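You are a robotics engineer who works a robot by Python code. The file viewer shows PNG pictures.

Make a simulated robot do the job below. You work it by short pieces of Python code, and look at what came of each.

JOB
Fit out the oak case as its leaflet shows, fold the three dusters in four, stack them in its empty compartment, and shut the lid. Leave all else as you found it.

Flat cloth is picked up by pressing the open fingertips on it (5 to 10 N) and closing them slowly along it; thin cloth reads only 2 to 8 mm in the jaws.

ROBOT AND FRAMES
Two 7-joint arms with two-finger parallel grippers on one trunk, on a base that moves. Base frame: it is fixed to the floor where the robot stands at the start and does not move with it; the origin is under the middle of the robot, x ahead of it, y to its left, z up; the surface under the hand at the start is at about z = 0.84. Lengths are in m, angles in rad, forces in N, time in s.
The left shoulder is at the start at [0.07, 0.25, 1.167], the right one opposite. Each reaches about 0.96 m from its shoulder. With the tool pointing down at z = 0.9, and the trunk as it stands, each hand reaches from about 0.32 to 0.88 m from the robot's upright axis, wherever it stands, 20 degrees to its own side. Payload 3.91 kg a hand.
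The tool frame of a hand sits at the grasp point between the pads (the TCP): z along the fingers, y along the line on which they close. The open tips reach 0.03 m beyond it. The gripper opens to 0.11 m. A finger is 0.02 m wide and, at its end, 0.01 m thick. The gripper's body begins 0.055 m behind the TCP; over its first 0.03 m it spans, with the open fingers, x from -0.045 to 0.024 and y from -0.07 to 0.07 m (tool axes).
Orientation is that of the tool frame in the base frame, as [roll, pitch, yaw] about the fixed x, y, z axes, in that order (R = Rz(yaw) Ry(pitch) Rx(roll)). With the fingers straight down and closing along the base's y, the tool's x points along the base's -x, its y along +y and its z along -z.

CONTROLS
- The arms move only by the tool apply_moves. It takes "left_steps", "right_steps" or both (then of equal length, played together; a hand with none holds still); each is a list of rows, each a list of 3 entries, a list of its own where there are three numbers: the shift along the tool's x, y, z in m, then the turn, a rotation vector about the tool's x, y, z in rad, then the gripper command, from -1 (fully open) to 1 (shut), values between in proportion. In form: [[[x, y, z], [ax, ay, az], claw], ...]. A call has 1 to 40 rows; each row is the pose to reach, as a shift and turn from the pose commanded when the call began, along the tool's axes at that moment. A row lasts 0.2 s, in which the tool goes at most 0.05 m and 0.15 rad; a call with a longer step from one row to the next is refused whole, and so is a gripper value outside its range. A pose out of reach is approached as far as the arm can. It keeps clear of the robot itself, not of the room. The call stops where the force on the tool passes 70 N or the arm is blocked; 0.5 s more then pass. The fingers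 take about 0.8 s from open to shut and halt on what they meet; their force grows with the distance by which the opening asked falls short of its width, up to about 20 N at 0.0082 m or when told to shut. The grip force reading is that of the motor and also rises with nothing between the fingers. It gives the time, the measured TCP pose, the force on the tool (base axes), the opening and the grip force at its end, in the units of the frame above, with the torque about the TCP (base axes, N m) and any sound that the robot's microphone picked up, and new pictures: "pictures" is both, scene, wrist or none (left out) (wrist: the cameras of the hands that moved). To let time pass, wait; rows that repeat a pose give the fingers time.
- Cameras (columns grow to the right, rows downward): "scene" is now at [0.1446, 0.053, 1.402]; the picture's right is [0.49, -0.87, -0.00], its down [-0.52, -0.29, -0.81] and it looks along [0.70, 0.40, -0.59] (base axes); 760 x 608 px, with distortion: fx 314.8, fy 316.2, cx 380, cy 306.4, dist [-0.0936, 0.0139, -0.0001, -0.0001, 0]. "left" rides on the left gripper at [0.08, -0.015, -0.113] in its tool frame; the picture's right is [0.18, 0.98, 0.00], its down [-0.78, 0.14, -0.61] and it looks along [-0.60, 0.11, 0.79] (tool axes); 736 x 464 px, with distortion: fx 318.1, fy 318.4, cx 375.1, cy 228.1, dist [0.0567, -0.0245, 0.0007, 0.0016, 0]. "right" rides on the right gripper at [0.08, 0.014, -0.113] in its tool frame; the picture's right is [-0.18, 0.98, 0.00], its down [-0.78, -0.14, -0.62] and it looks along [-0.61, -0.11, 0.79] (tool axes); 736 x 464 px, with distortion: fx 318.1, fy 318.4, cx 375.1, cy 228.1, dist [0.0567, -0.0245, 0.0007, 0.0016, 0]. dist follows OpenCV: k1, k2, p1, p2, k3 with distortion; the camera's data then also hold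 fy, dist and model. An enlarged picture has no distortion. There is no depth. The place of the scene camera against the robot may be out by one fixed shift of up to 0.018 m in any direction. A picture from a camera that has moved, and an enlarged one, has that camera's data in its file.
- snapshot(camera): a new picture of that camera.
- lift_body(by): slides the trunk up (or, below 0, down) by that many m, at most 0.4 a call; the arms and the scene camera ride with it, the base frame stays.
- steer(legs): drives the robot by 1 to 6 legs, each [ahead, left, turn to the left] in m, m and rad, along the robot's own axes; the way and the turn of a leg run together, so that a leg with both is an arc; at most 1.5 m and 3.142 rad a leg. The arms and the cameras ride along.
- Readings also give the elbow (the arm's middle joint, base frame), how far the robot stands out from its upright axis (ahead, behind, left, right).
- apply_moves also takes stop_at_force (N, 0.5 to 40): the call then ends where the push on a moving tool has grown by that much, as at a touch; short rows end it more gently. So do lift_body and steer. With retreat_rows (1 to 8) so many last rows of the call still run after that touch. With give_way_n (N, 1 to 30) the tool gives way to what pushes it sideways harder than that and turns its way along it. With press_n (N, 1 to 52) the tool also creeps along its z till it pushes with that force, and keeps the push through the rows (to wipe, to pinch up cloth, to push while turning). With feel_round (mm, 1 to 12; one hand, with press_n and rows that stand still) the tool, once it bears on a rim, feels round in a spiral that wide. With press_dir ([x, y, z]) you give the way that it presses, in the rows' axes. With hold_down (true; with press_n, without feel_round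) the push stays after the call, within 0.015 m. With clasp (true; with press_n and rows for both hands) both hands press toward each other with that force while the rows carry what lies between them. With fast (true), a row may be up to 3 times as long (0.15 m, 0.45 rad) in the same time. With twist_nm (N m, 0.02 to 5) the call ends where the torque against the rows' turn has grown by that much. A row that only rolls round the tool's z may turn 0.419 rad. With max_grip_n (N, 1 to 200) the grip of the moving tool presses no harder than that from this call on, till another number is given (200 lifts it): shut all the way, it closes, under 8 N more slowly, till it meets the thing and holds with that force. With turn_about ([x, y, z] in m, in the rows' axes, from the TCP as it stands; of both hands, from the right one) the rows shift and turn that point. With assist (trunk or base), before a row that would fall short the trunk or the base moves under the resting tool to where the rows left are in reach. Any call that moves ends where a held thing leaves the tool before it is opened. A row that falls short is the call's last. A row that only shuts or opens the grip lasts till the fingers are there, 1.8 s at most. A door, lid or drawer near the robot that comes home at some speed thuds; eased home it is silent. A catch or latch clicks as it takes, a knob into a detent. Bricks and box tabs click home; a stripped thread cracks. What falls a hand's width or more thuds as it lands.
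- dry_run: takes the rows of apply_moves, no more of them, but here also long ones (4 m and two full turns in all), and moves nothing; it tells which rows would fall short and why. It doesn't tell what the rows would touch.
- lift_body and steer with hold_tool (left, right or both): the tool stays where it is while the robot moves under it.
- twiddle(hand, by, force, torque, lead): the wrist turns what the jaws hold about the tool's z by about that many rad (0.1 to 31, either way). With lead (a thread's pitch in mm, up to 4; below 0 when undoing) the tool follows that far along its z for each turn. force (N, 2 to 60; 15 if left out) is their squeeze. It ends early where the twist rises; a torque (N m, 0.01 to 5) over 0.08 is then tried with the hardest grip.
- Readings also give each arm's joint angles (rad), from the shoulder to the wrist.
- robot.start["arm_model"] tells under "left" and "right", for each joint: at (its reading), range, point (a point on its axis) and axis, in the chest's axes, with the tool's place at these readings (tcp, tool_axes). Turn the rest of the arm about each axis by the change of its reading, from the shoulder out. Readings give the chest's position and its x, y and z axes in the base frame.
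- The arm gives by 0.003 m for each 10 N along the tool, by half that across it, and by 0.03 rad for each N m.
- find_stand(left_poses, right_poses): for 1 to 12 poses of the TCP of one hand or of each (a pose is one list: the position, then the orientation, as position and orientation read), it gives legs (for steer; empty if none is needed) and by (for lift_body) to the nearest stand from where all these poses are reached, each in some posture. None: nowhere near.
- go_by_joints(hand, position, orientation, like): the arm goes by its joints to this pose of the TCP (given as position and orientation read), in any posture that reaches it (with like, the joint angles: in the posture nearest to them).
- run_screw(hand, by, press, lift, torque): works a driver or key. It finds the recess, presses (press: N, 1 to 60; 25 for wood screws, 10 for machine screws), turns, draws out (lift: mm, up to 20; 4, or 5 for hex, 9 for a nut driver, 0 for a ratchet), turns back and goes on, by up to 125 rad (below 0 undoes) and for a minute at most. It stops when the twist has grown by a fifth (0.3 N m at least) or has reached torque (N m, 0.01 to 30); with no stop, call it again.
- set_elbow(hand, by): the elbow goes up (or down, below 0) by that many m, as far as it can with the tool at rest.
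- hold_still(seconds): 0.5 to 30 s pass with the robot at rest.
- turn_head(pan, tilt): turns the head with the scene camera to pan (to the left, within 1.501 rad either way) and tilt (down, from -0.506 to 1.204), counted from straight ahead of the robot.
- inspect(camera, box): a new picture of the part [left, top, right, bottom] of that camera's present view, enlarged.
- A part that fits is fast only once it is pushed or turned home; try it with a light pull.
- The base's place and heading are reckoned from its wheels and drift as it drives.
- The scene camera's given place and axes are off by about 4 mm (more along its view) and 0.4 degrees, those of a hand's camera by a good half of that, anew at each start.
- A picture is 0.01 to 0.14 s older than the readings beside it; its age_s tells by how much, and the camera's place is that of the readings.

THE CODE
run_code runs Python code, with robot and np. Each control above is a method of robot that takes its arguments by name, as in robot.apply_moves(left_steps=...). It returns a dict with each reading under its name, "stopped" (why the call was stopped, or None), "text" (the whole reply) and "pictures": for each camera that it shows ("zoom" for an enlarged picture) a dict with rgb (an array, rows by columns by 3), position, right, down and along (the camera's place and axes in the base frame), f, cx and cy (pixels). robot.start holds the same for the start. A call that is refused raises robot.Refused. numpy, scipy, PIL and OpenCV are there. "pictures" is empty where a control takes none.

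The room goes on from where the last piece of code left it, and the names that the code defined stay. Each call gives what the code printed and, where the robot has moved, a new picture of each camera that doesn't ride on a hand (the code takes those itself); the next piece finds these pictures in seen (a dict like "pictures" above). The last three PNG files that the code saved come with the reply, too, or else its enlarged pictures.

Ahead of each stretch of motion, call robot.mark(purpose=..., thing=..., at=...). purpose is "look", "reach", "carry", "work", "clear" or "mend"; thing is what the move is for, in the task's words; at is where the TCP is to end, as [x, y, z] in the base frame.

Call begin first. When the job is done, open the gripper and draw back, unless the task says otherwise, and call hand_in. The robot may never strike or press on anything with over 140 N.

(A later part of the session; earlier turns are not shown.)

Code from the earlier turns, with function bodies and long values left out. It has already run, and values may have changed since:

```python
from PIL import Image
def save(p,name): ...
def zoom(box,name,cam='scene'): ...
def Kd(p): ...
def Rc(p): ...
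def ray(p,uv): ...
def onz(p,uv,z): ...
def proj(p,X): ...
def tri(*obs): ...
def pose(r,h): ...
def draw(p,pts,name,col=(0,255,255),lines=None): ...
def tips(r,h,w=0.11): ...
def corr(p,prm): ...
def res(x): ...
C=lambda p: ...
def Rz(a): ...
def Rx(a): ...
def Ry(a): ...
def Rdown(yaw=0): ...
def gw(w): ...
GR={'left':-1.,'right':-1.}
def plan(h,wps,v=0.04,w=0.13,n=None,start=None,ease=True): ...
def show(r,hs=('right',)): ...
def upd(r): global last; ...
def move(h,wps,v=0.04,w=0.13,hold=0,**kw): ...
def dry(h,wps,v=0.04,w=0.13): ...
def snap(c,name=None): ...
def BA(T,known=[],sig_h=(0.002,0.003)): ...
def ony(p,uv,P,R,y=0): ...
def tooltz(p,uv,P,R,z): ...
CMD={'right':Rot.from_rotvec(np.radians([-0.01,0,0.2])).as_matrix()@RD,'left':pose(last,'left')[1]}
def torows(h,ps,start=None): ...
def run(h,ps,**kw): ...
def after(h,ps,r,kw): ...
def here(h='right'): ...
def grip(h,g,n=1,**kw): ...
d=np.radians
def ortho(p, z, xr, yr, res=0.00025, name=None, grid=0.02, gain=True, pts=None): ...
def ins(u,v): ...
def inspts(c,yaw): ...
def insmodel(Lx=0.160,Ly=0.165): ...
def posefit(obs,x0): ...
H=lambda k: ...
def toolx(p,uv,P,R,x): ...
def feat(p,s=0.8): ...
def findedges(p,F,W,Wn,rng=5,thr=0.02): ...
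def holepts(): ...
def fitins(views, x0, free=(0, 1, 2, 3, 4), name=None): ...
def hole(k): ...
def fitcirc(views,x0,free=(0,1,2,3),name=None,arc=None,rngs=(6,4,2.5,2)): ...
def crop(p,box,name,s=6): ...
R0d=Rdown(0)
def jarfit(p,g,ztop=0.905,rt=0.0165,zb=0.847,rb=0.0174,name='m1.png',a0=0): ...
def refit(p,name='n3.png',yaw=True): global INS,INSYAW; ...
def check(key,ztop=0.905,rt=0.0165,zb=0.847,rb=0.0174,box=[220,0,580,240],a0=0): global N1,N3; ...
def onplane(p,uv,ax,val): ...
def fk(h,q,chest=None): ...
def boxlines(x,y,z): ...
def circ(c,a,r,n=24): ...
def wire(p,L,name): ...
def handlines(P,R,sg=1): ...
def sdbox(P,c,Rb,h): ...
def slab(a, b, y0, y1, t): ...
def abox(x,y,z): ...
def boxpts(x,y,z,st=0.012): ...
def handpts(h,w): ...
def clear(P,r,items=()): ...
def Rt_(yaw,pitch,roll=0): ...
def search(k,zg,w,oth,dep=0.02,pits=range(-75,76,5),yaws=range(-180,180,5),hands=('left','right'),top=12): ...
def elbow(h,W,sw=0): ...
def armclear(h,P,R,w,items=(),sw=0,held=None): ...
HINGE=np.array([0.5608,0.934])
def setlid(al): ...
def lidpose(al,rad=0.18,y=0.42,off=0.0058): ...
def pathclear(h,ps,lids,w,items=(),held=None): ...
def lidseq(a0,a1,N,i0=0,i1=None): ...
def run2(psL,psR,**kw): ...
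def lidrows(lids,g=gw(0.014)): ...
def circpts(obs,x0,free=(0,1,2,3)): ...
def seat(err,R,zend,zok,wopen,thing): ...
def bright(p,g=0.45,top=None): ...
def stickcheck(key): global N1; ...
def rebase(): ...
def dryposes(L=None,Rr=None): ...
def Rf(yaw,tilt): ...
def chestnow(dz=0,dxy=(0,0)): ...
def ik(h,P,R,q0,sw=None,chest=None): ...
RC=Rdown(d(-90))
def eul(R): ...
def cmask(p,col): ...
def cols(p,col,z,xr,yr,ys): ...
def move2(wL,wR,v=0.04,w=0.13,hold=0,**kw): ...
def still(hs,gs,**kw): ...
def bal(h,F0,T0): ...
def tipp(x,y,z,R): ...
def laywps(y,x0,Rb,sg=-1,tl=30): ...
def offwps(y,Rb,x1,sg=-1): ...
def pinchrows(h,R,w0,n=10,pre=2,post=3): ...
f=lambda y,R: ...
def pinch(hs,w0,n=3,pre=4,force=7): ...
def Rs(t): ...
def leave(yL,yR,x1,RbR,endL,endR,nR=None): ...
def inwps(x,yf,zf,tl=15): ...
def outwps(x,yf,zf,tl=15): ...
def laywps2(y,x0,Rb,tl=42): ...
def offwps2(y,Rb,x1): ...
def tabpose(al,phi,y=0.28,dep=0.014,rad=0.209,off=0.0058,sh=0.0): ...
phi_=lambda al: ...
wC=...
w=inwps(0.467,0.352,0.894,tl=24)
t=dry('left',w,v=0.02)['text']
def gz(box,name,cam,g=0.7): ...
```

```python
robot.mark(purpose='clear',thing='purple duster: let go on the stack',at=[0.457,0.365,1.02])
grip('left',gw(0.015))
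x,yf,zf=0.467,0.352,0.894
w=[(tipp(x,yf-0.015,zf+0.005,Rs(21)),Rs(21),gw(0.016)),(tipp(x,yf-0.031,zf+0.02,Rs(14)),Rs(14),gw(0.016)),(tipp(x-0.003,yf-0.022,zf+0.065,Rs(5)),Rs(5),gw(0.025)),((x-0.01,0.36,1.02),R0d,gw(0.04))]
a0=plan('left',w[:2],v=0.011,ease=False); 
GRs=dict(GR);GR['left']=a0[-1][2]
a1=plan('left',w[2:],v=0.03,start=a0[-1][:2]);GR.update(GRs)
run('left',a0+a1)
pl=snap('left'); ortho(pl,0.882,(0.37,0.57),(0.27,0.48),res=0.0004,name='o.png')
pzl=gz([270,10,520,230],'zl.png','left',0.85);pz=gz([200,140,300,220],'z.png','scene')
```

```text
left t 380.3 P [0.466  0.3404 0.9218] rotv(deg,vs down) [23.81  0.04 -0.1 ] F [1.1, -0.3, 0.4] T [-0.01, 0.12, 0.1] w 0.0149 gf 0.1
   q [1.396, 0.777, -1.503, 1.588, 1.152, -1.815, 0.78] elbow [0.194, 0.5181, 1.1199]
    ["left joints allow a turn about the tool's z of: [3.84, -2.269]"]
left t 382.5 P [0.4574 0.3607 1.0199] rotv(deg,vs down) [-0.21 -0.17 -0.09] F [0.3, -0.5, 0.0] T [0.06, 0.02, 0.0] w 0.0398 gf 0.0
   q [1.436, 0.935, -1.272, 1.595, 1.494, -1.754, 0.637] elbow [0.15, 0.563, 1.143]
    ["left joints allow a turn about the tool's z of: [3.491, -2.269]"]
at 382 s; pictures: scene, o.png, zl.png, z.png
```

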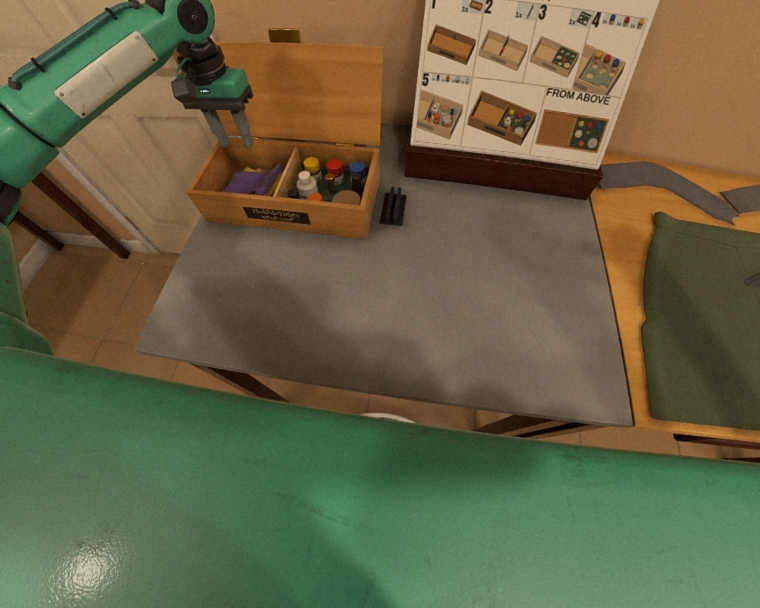

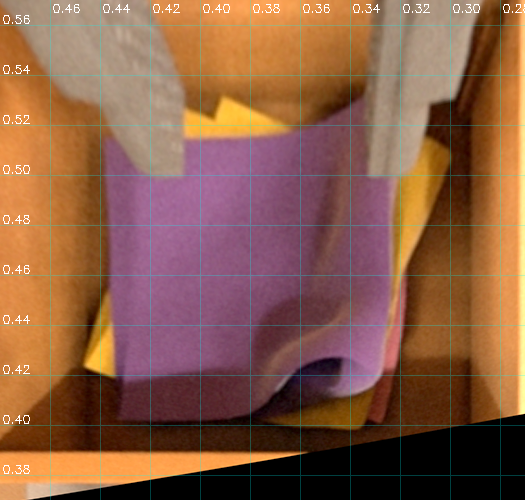

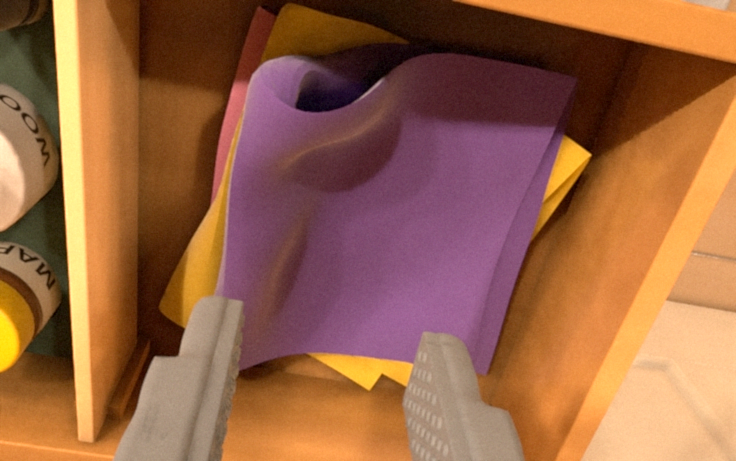

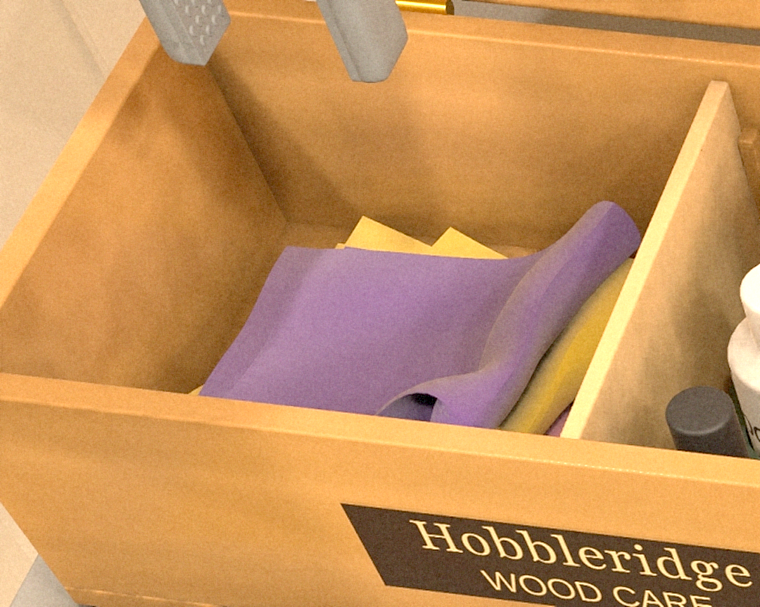

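```python
pzc=C(pz)
for uv in [(300,107),(320,112),(345,106)]:
    print('hood',tri((pzc,(425,393)),(pzl,uv)))
print('far-left corner',tri((pzc,(287,247)),(pzl,(488,374))))
print('yellow short corner',tri((pzc,(450,228)),(pzl,(369,389))))
for uv in [(235,370),(215,375),(200,380)]:
    print('ridge far',tri((pzc,(608,202)),(pzl,uv)))
for z in (0.89,0.90,0.91,0.92): print(z,onz(pzc,(608,202),z),onz(pzl,(255,75),z),onz(pzl,(232,200),z))
```

```text
hood (array([0.424 , 0.3434, 0.9045]), [2.4, 2.4])
hood (array([0.4266, 0.348 , 0.9002]), [4.6, 4.6])
hood (array([0.4263, 0.3524, 0.8981]), [8.4, 8.4])
far-left corner (array([0.529 , 0.446 , 0.8594]), [2.7, 2.7])
yellow short corner (array([0.5483, 0.3942, 0.8574]), [2.2, 2.2])
ridge far (array([0.5387, 0.3298, 0.8795]), [5.3, 5.3])
ridge far (array([0.5349, 0.3242, 0.8864]), [1.6, 1.6])
ridge far (array([0.5323, 0.3203, 0.8916]), [1.2, 1.2])
0.89 [0.5326 0.3215 0.89  ] [0.4187 0.3297 0.89  ] [0.4585 0.326  0.89  ]
0.9 [0.5207 0.315  0.9   ] [0.417  0.3304 0.9   ] [0.4552 0.3269 0.9   ]
0.91 [0.5088 0.3084 0.91  ] [0.4153 0.3311 0.91  ] [0.4519 0.3277 0.91  ]
0.92 [0.4969 0.3018 0.92  ] [0.4136 0.3318 0.92  ] [0.4485 0.3286 0.92  ]
at 382 s; pictures: none, as the robot has not moved
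```

```python
g_=gw(0.072);x=0.468
w=[((0.462,0.365,1.0),Rdown(d(-55)),gw(0.06)),((x,0.362,0.955),RC,g_),((x,0.348,0.925),RC,g_)]
w2=[((x-0.002,0.338,0.908),RC,g_),((x-0.004,0.328,0.900),RC,g_)]
a0=plan('left',w,v=0.025)
GRs=dict(GR);GR['left']=g_
a1=plan('left',w2,v=0.008,start=a0[-1][:2],ease=False);GR.update(GRs)
t=robot.dry_run(left_steps=torows('left',a0+a1))['text'];print(t)
if t.startswith('every'):
    robot.mark(purpose='work',thing='purple duster: pat the crease flat',at=[x-0.004,0.328,0.90])
    run('left',a0+a1)
    pzl=gz([200,20,560,250],'zl.png','left',0.85);pz=gz([200,140,300,220],'z.png','scene')
```

```text
every row is in reach
left t 386.8 P [0.4642 0.3272 0.9003] rotv(deg,vs down) [ -0.16  -0.02 -90.1 ] F [4.9, -0.8, 0.9] T [0.02, 0.56, -0.14] w 0.0715 gf 0.4
   q [1.3, 0.873, -1.374, 1.573, 1.4, -1.557, -0.89] elbow [0.162, 0.546, 1.0999]
    ["left joints allow a turn about the tool's z of: [2.094, -3.84]"]
at 387 s; pictures: scene, zl.png, z.png
```

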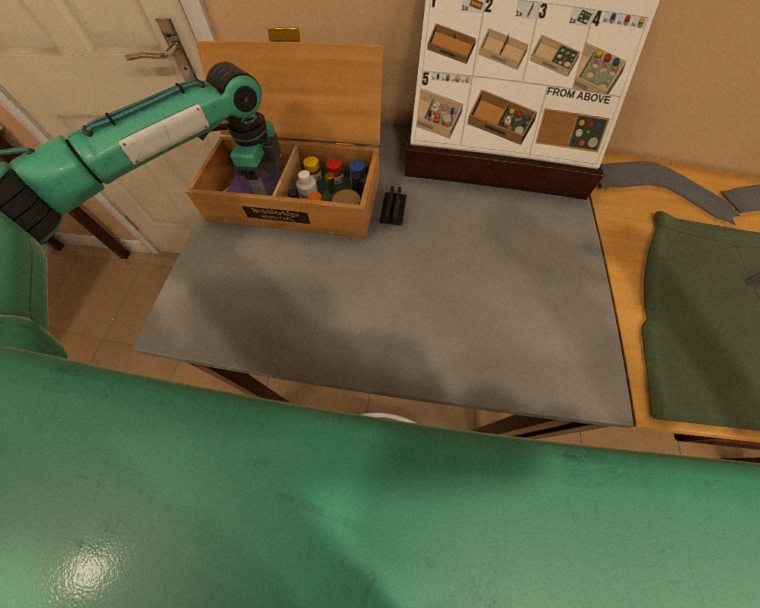

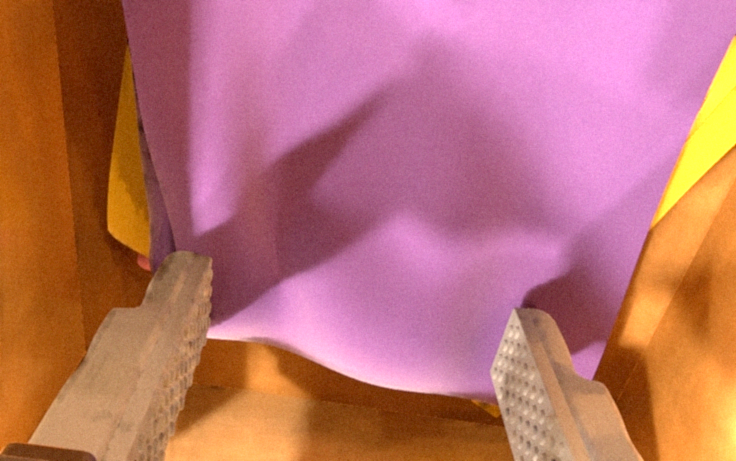

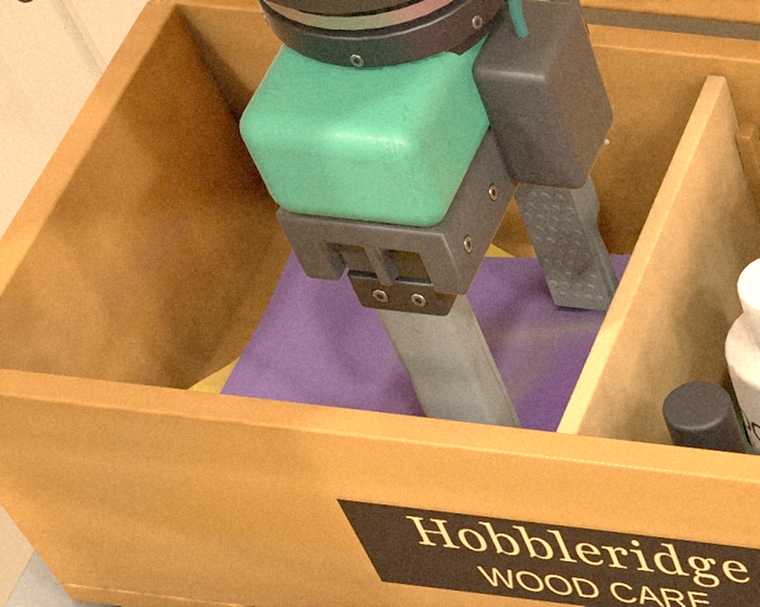

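```python
robot.mark(purpose='clear',thing='stack of dusters',at=[0.475,0.32,1.05])
move('left',[((0.464,0.327,0.95),RC,g_),((0.472,0.322,1.05),RC,gw(0.06))],v=0.03)
pl=snap('left'); ortho(pl,0.876,(0.37,0.57),(0.27,0.48),res=0.0004,name='o.png')
pzl=gz([230,0,530,230],'zl.png','left',0.85);pz=gz([200,140,300,220],'z.png','scene')
```

```text
left t 388.7 P [0.4719 0.3226 1.0506] rotv(deg,vs down) [ -0.12  -0.06 -90.22] F [5.1, -1.0, 0.3] T [0.04, 0.61, -0.13] w 0.0614 gf 0.0
   q [1.51, 0.845, -1.292, 1.55, 1.524, -1.799, -0.881] elbow [0.178, 0.5378, 1.158]
    ["left joints allow a turn about the tool's z of: [2.094, -3.84]"]
at 389 s; pictures: scene, o.png, zl.png, z.png
```

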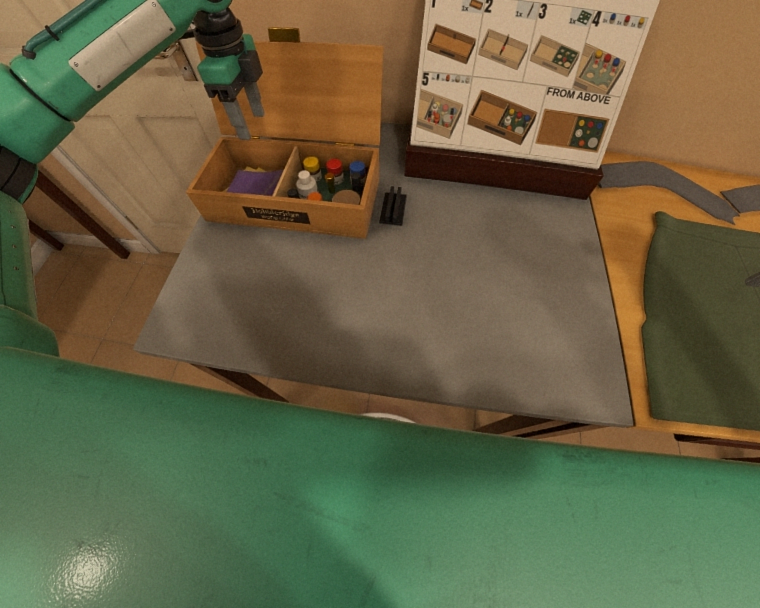

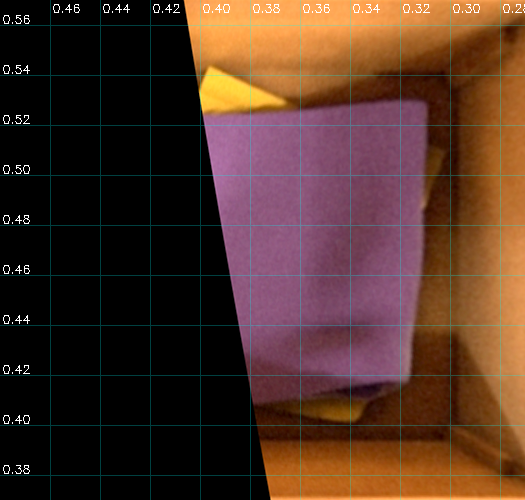

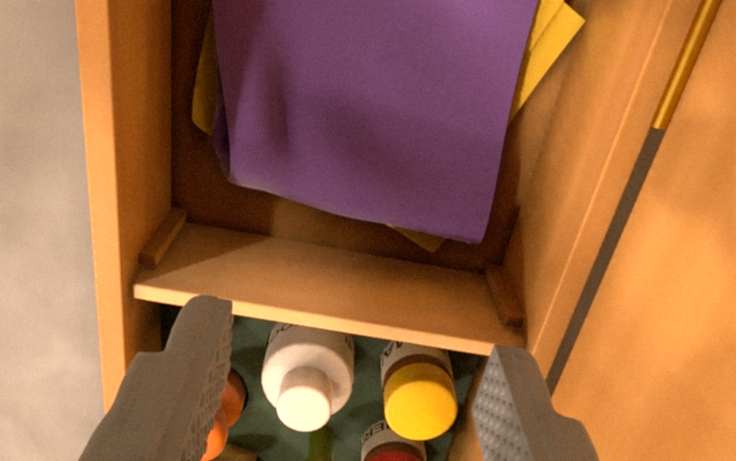

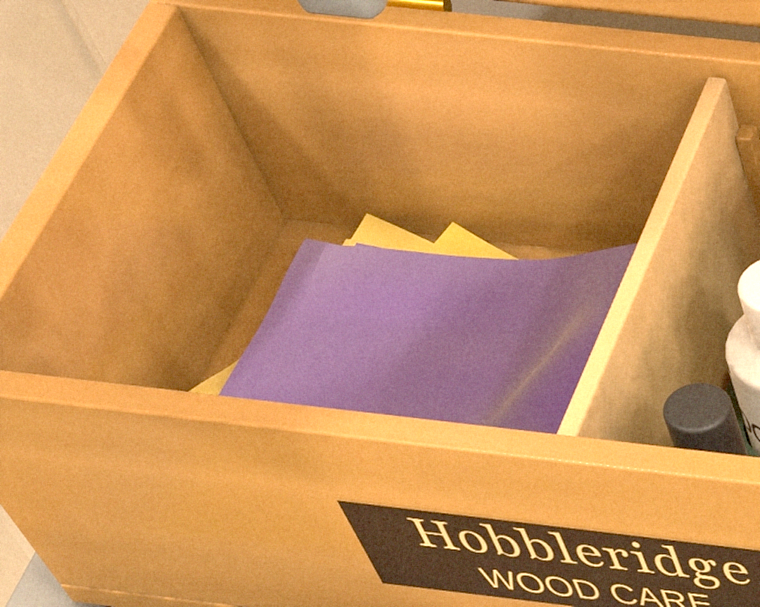

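```python
pz1=zoom([525,85,625,165],'z1.png');pz2=gz([270,130,390,226],'z2.png','scene',0.9)
pt=C(zoom([250,10,330,74],'z3.png'))
```

```text
at 389 s; pictures: z1.png, z2.png, z3.png
```

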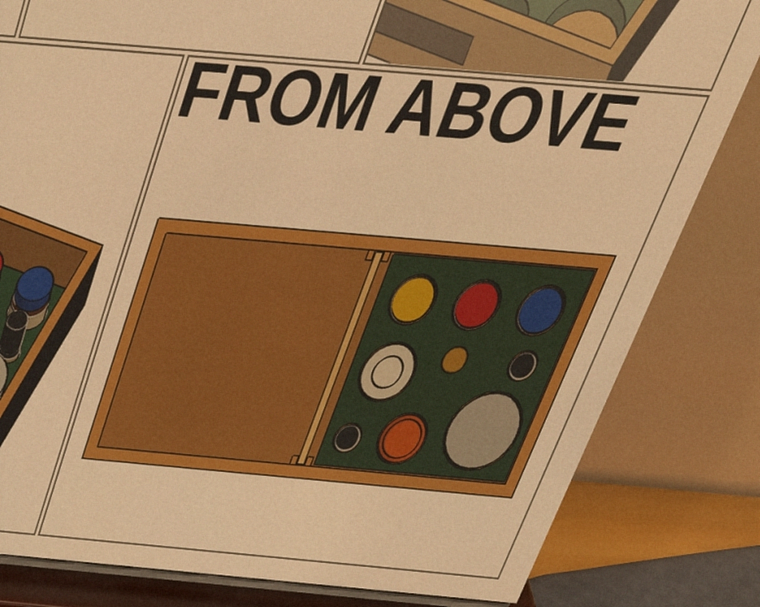

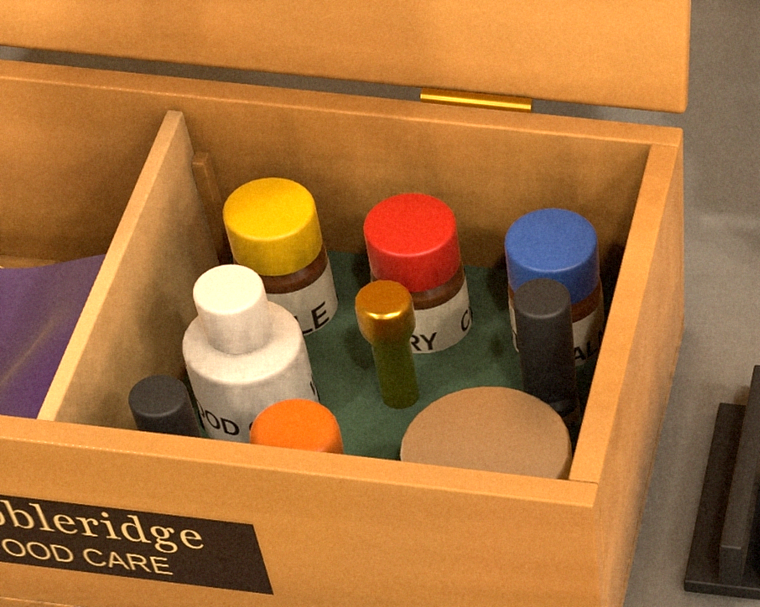

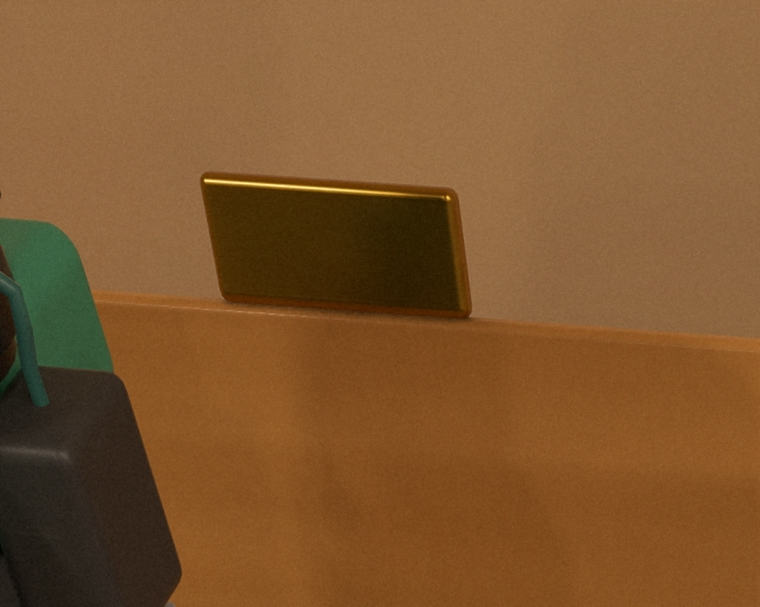

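```python
print(HINGE)
a_=d(105);u=np.array([-np.cos(a_),0,np.sin(a_)]);n=np.array([np.sin(a_),0,np.cos(a_)]);H3=np.array([HINGE[0],0,HINGE[1]])
for nm,uv,off in [('tab TL',(204,180),0.003),('tab TR',(452,196),0.003),('tab BL',(224,301),0.003),('tab BR',(466,318),0.003),('lid edge',(600,338),0.002),('lid edge back',(600,327),0.010)]:
    o,v=ray(pt,uv);s=((H3+n*off-o)@n)/(v@n);X=o+s*v;print(nm,X,'r',round((X-H3)@u,4))
for al in (105,90,60,30,0): print(al,tabpose(al,phi_(al))[0])
```

```text
[0.5608 0.934 ]
tab TL [0.616  0.3085 1.1284] r 0.2021
tab TR [0.6161 0.2502 1.1286] r 0.2023
tab BL [0.6107 0.309  1.1085] r 0.1815
tab BR [0.6107 0.2505 1.1086] r 0.1816
lid edge [0.6093 0.2184 1.1073] r 0.1799
lid edge back [0.6173 0.2206 1.1061] r 0.1809
105 [0.6205 0.28   1.1504]
90 [0.5644 0.28   1.1588]
60 [0.4543 0.28   1.1323]
30 [0.3721 0.28   1.0555]
0 [0.3387 0.28   0.949 ]
at 389 s; pictures: none, as the robot has not moved
```

```python
Rp=Ry(d(-2))@RC
w=[((0.497,0.306,1.135),RC,gw(0.04)),((0.555,0.288,1.18),Rp,gw(0.03)),((0.612,0.28,1.18),Rp,gw(0.028))]
t=dry('left',w,v=0.035)['text']
def tabpose(al,phi,y=0.28,dep=0.014,rad=0.2035,off=0.0058,sh=0.0):
    a=d(al);u=np.array([-np.cos(a),0,np.sin(a)]);n=np.array([np.sin(a),0,np.cos(a)])
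    E=np.array([HINGE[0],y,HINGE[1]])+u*rad+n*off
    R=Ry(d(-phi))@RC
    return E-R[:,2]*(0.03-dep)+R[:,1]*sh,R
dryposes(L=[(p,R) for p,R,g in w]+[tabpose(al,phi_(al)) for al in (105,95,85,75,60,45,30,15,0)])
if t.startswith('every'):
    robot.mark(purpose='reach',thing="lid's brass tab",at=[0.618,0.28,1.145])
    move('left',w,v=0.035)
    pl=snap('left','l.png');pzl=zoom([280,100,480,260],'zl.png',cam='left');pt=C(zoom([245,0,335,72],'z3.png'))
```

```text
every row is in reach
every row is in reach
left t 390.8 P [0.6124 0.28   1.1798] rotv(deg,vs down) [  1.15  -1.51 -89.81] F [5.0, -0.4, 0.5] T [-0.06, 0.6, -0.13] w 0.0293 gf 0.0
   q [1.812, 0.394, -1.456, 0.742, 1.562, -1.841, -1.211] elbow [0.2639, 0.3869, 1.2621]
    ["left joints allow a turn about the tool's z of: [1.745, -4.189]"]
at 391 s; pictures: scene, l.png, zl.png, z3.png
```

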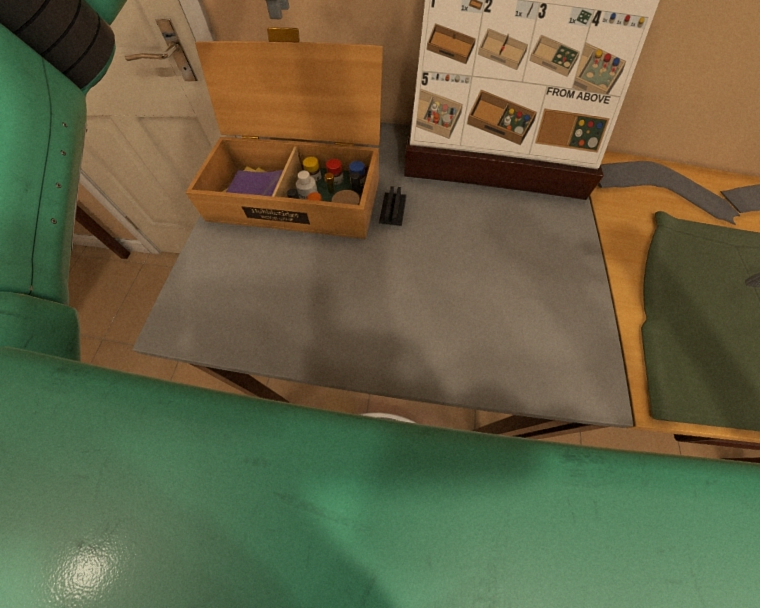

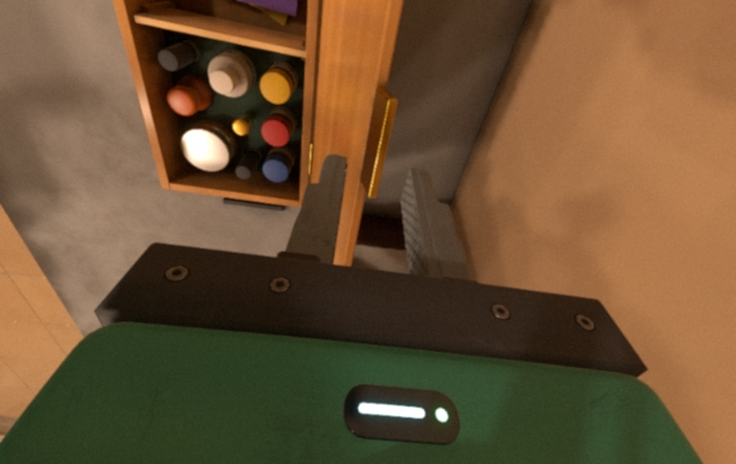

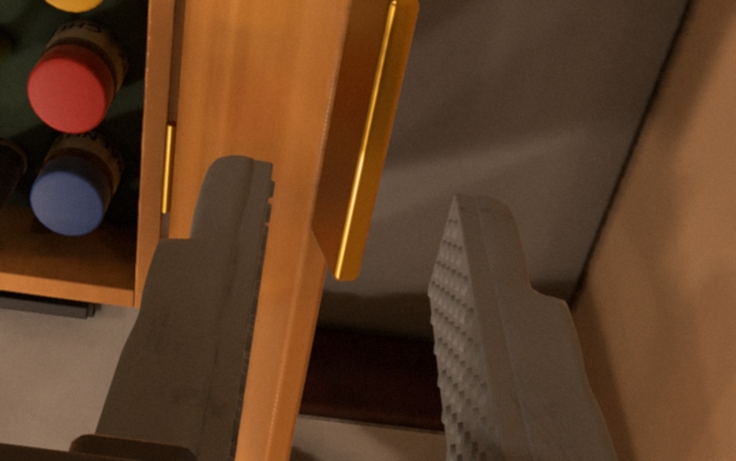

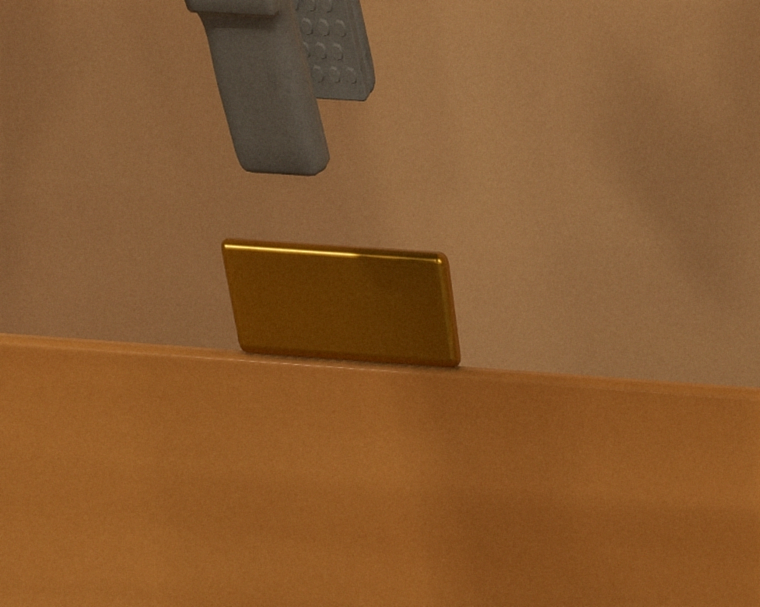

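```python
X1,e=tri((pt,(441,258)),(pzl,(339,279)));print('tab top right(front edge)',X1,e)
X2,e=tri((pt,(224,243)),(pl,(391,97)));print('tab top left',X2,e)
X3,e=tri((pt,(458,365)),(pzl,(312,232)));print('tab base right',X3,e)
X4,e=tri((pt,(246,172)),(pzl,(222,158)));print('near fingertip outer left',X4,e)
for X in (X1,X2,X3): print('r',(X-H3)@u,'off',(X-H3)@n)
print('thickness',onz(pzl,(358,279),X1[2])-onz(pzl,(335,277),X1[2]))
# hand camera alone
for z in (1.125,1.13,1.135): print(z,onz(pzl,(346,280),z),onz(pl,(394,97),z))
print('hinge',onz(pzl,(168,168),0.934))
```

```text
tab top right(front edge) [0.6169 0.2532 1.127 ] [2.1, 2.1]
tab top left [0.6176 0.3126 1.1269] [2.8, 2.8]
tab base right [0.6111 0.2523 1.1073] [2.2, 2.2]
near fingertip outer left [0.5907 0.2887 1.1506] [2.1, 2.1]
r 0.20088710554362588 off 0.004214495901775439
r 0.2009777203107398 off 0.004940708208813012
r 0.1804149930509082 off 0.0037032865345860535
thickness [0.0049 0.0003 0.    ]
1.125 [0.6175 0.2542 1.125 ] [0.6178 0.3149 1.125 ]
1.13 [0.6168 0.2574 1.13  ] [0.6171 0.3163 1.13  ]
1.135 [0.6162 0.2606 1.135 ] [0.6165 0.3177 1.135 ]
hinge [0.5596 0.1755 0.934 ]
at 391 s; pictures: none, as the robot has not moved
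```

```python
phi_=lambda al:np.interp(al,[0,45,90,105],[52,33,7,2])
w_=lambda al:np.interp(al,[0,40,70,105],[0.028,0.020,0.016,0.016])
def lidrow(al):
    w=w_(al);sh=np.interp(al,[0,88,105],[1,1,0])*(w/2-0.002)+np.interp(al,[88,105],[0,-0.0023])
    P,R=tabpose(al,phi_(al),y=0.283,dep=0.015,rad=0.202,off=0.0065,sh=sh)
    return (P,R,gw(w))
P,R,g=lidrow(105);print(P)
move('left',[((P[0]-0.001,P[1],P[2]+0.014),R,gw(0.022)),(P,R,g)],v=0.012)
pzl=zoom([290,90,490,250],'zl.png',cam='left');pt=C(zoom([245,0,335,72],'z3.png'))
```

```text
[0.6165 0.283  1.1423]
left t 392.1 P [0.6164 0.2821 1.1425] rotv(deg,vs down) [  1.65  -1.64 -89.81] F [5.2, -0.8, 0.6] T [0.01, 0.63, -0.13] w 0.0173 gf 0.1
   q [1.765, 0.422, -1.478, 0.796, 1.564, -1.78, -1.19] elbow [0.264, 0.398, 1.245]
    ["left joints allow a turn about the tool's z of: [1.745, -4.189]"]
at 392 s; pictures: scene, zl.png, z3.png
```

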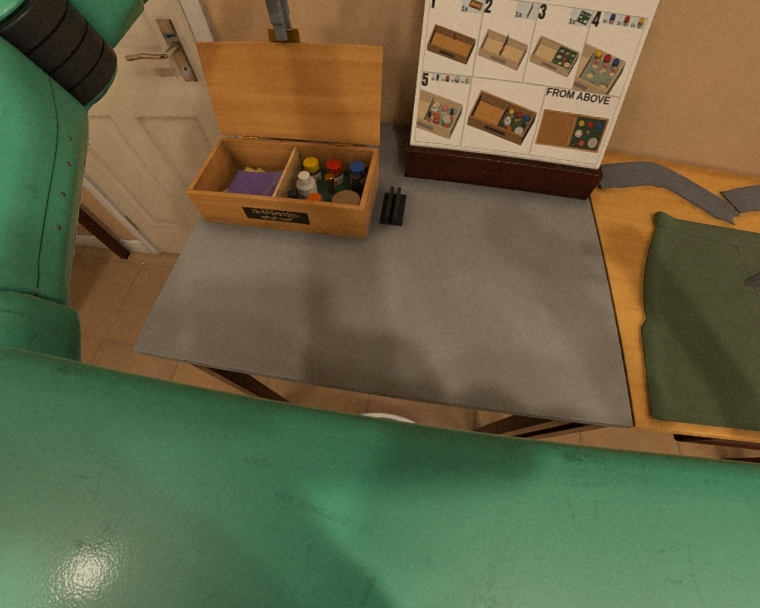

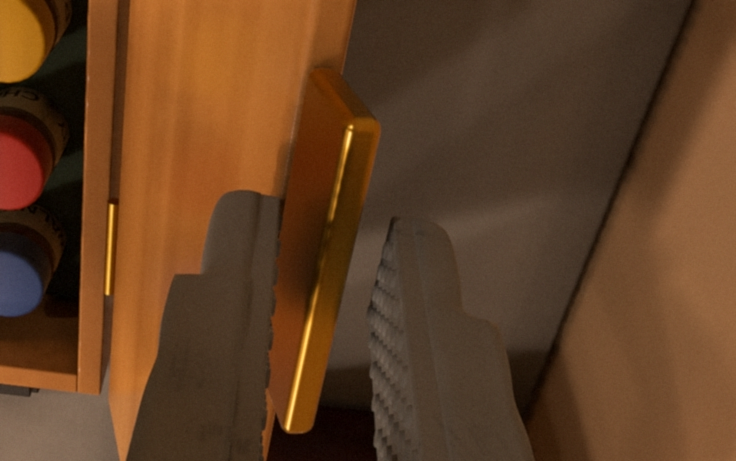

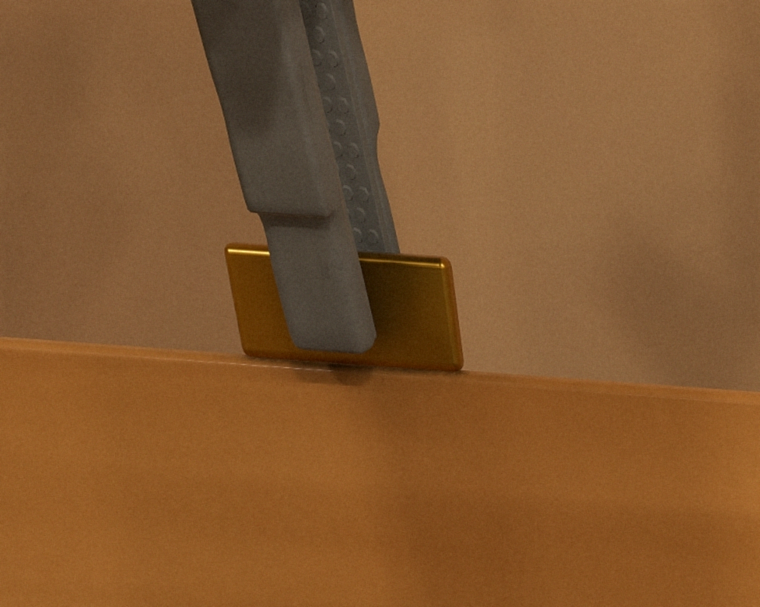

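```python
als=[103,99.5,95.5,91.5,87.5,83,77.5,71,64,57,50,43,36.5,30.5,25,21,18]
ps=[lidrow(a) for a in als]
t=robot.dry_run(left_steps=torows('left',ps+[lidrow(a) for a in (12,6,0,-2)]))['text'];print(t)
if t.startswith('every'):
    robot.mark(purpose='work',thing='lid: shut it by its tab',at=list(lidrow(0)[0]))
    run('left',ps)
    pl=snap('left','l.png');pzl=zoom([290,90,490,250],'zl.png',cam='left')
```

```text
every row is in reach
left t 395.8 P [0.3668 0.2836 1.02  ] rotv(deg,vs down) [ 34.59 -34.82 -85.12] F [3.2, -1.0, 0.0] T [-0.14, 0.47, -0.05] w 0.024 gf 0.6
   q [1.491, 1.19, -1.529, 2.351, 0.792, -1.281, -0.3] elbow [0.0646, 0.616, 1.1591]
    ["left joints allow a turn about the tool's z of: [2.793, -3.491]"]
at 396 s; pictures: scene, l.png, zl.png
```

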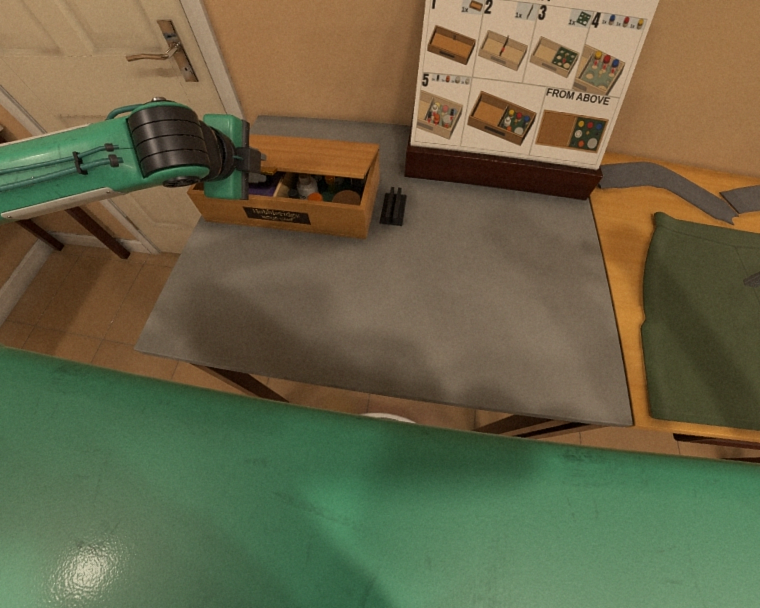

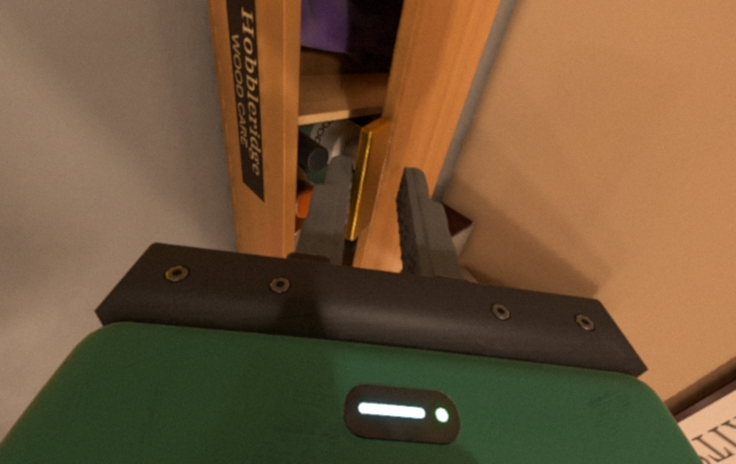

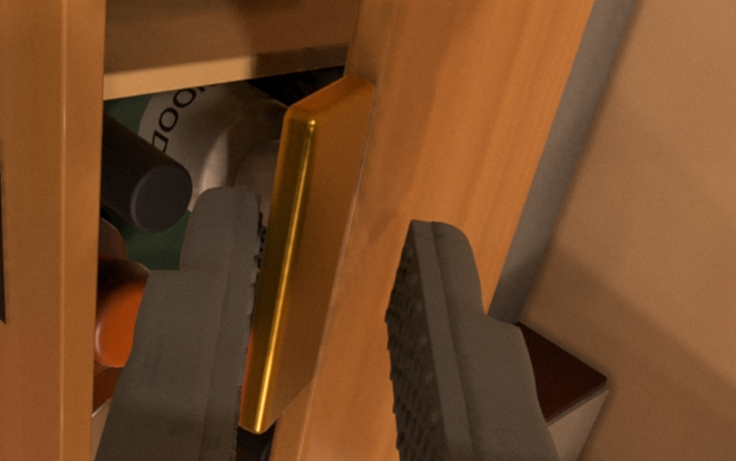

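```python
als=[15.5,12,9,6.5,4.6,3.2,2.1,1.2,0.4,-0.4,-1.2,-2.0]
r=run('left',[lidrow(a) for a in als])
print([l for l in r['text'].split('\n') if 'sound' in l.lower() or 'heard' in l.lower()])
pl=snap('left','l.png');pzl=zoom([290,90,490,250],'zl.png',cam='left')
```

```text
left t 398.4 P [0.3541 0.2832 0.952 ] rotv(deg,vs down) [ 40.37 -40.52 -83.19] F [3.9, -0.9, -0.5] T [-0.12, 0.36, -0.03] w 0.027 gf 0.1
   q [1.319, 1.208, -1.646, 2.389, 0.37, -1.194, -0.112] elbow [0.054, 0.6189, 1.1292]
    ["left joints allow a turn about the tool's z of: [3.316, -4.712]"]
[]
at 398 s; pictures: scene, l.png, zl.png
```

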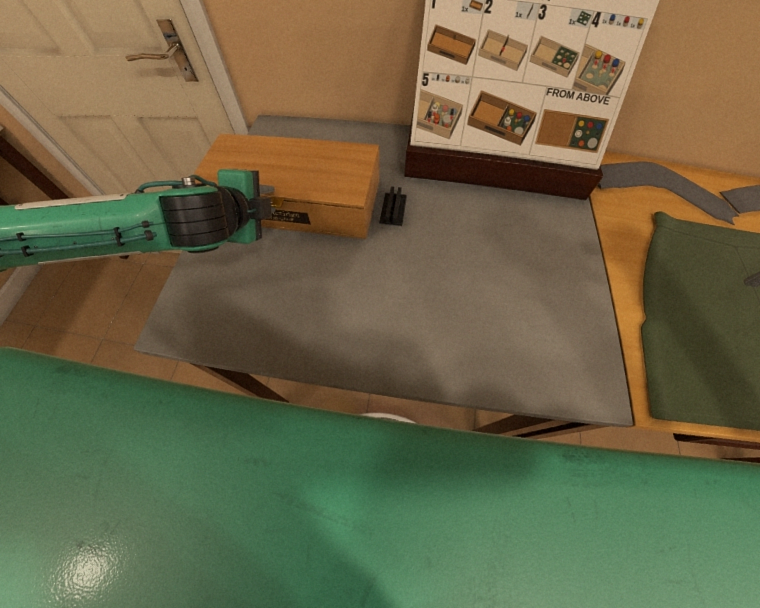

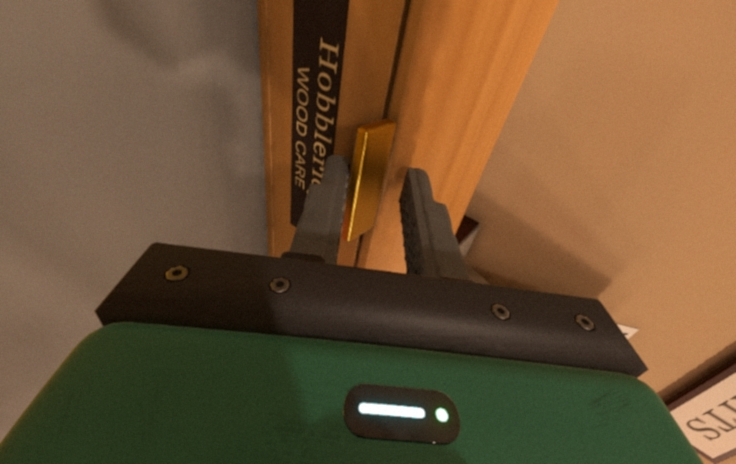

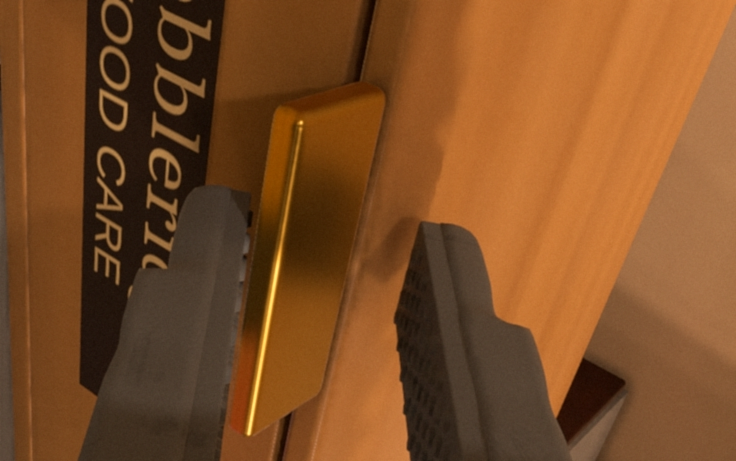

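```python
P,R,g=lidrow(-2.0)
r=run('left',[(P+[-0.0003*i,0,-0.0013*i],R,g) for i in (1,2,3)])
print(r['text'][-200:])
pzl=zoom([290,90,490,250],'zl.png',cam='left');zoom([300,160,400,240],'z.png');
```

```text
left t 399.3 P [0.3542 0.2832 0.9485] rotv(deg,vs down) [ 40.41 -40.57 -83.17] F [4.2, -0.3, 1.1] T [-0.14, 0.37, -0.06] w 0.0269 gf 0.0
   q [1.311, 1.204, -1.649, 2.386, 0.358, -1.19, -0.106] elbow [0.054, 0.618, 1.1281]
    ["left joints allow a turn about the tool's z of: [3.316, -4.712]"]
, 0.003]
stands out: [0.56, 0.29, 0.68, 0.72]
chest position: [-0.168, 0.001, 1.1703]
chest axes: [[1.0, 0.0016, -0.0023], [-0.0016, 1.0, 0.0005], [0.0023, -0.0005, 1.0]]
head pan, tilt: [0.15, 1.101]
at 399 s; pictures: scene, zl.png, z.png
```

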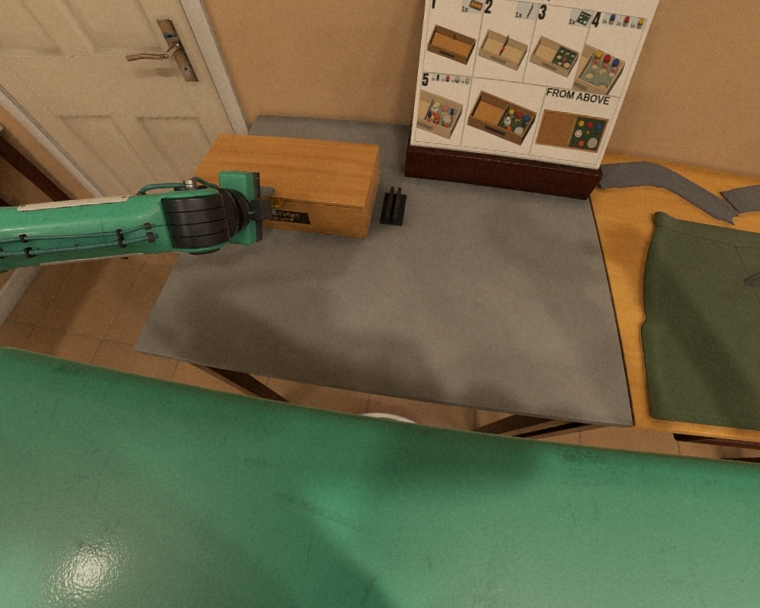

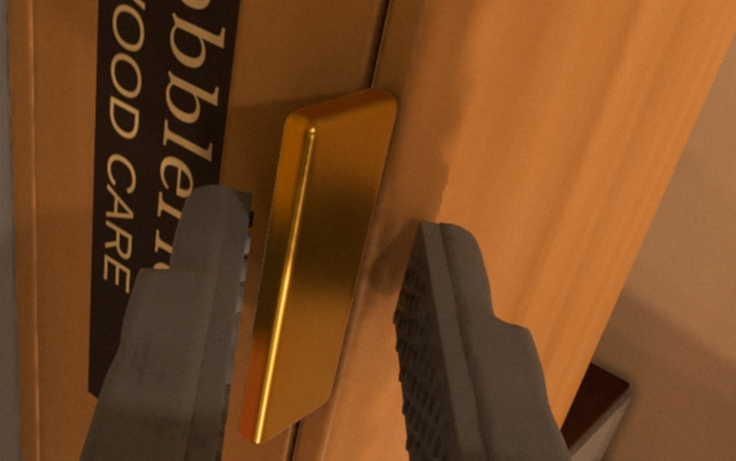

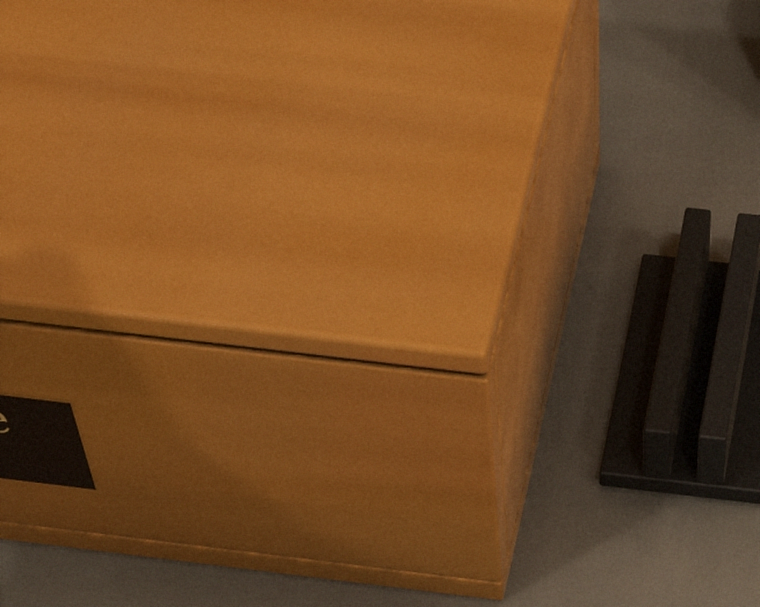

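```python
P,R=here('left'),CMD['left']
w=[(P-R[:,2]*0.03,R,gw(0.03)),((0.30,0.30,1.02),Ry(d(-35))@RC,gw(0.06)),((0.24,0.36,1.09),Ry(d(-12))@RC,-1.)]
t=dry('left',w,v=0.028)['text']
if t.startswith('every'):
    robot.mark(purpose='clear',thing='lid: let go and draw back',at=[0.24,0.36,1.09])
    a=plan('left',w,v=0.028)
    b=[(here('right'),CMD['right'],g) for g in np.linspace(GR['right'],-1,len(a))]
    run2(a,b)
    zoom([170,110,420,310],'z.png');pl=snap('left','l.png')
```

```text
every row is in reach
left t 401.7 P [0.2393 0.3603 1.0902] rotv(deg,vs down) [  9.42  -9.89 -89.75] F [4.7, -0.5, 0.3] T [-0.04, 0.55, -0.12] w 0.1101 gf 0.1
   q [1.703, 1.424, -1.347, 2.351, 1.667, -1.674, -0.644] elbow [-0.0252, 0.6451, 1.1849]
right t 401.7 P [ 0.2203 -0.5084  1.0494] rotv(deg,vs down) [  0.79  -0.16 -89.82] F [-0.9, -0.3, 0.2] T [0.03, -0.11, -0.02] w 0.1099 gf 0.1
   q [1.831, 1.672, -1.609, 2.11, -1.478, 1.759, -1.126] elbow [-0.119, -0.6481, 1.1651]
    ["left joints allow a turn about the tool's z of: [2.269, -3.491]", "right joints allow a turn about the tool's z of: [4.014, -1.745]"]
at 402 s; pictures: scene, z.png, l.png
```

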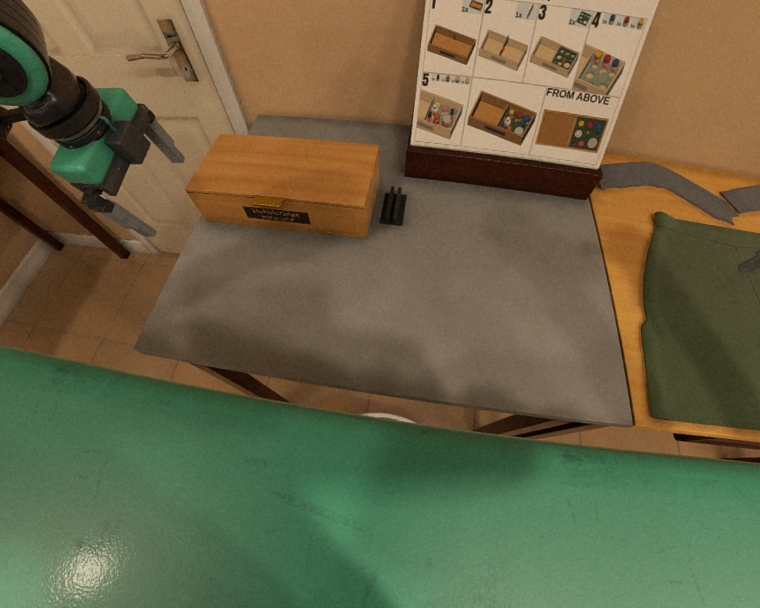

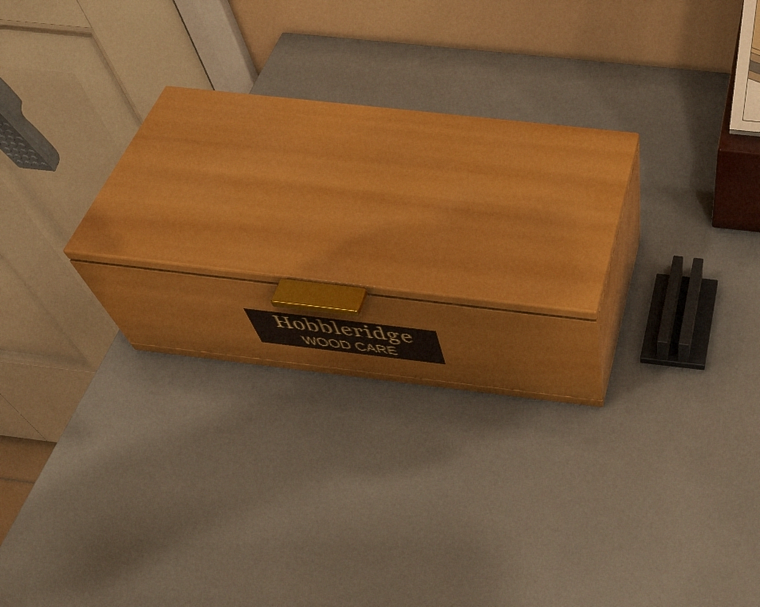

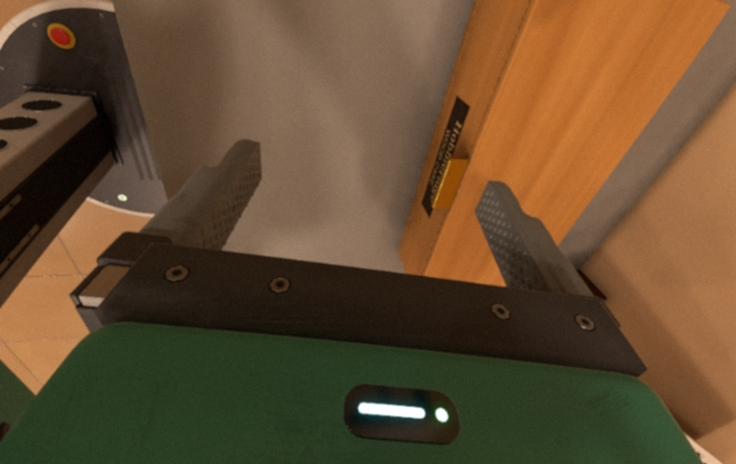

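Request:
hand_in()

```text
Handed in.
```

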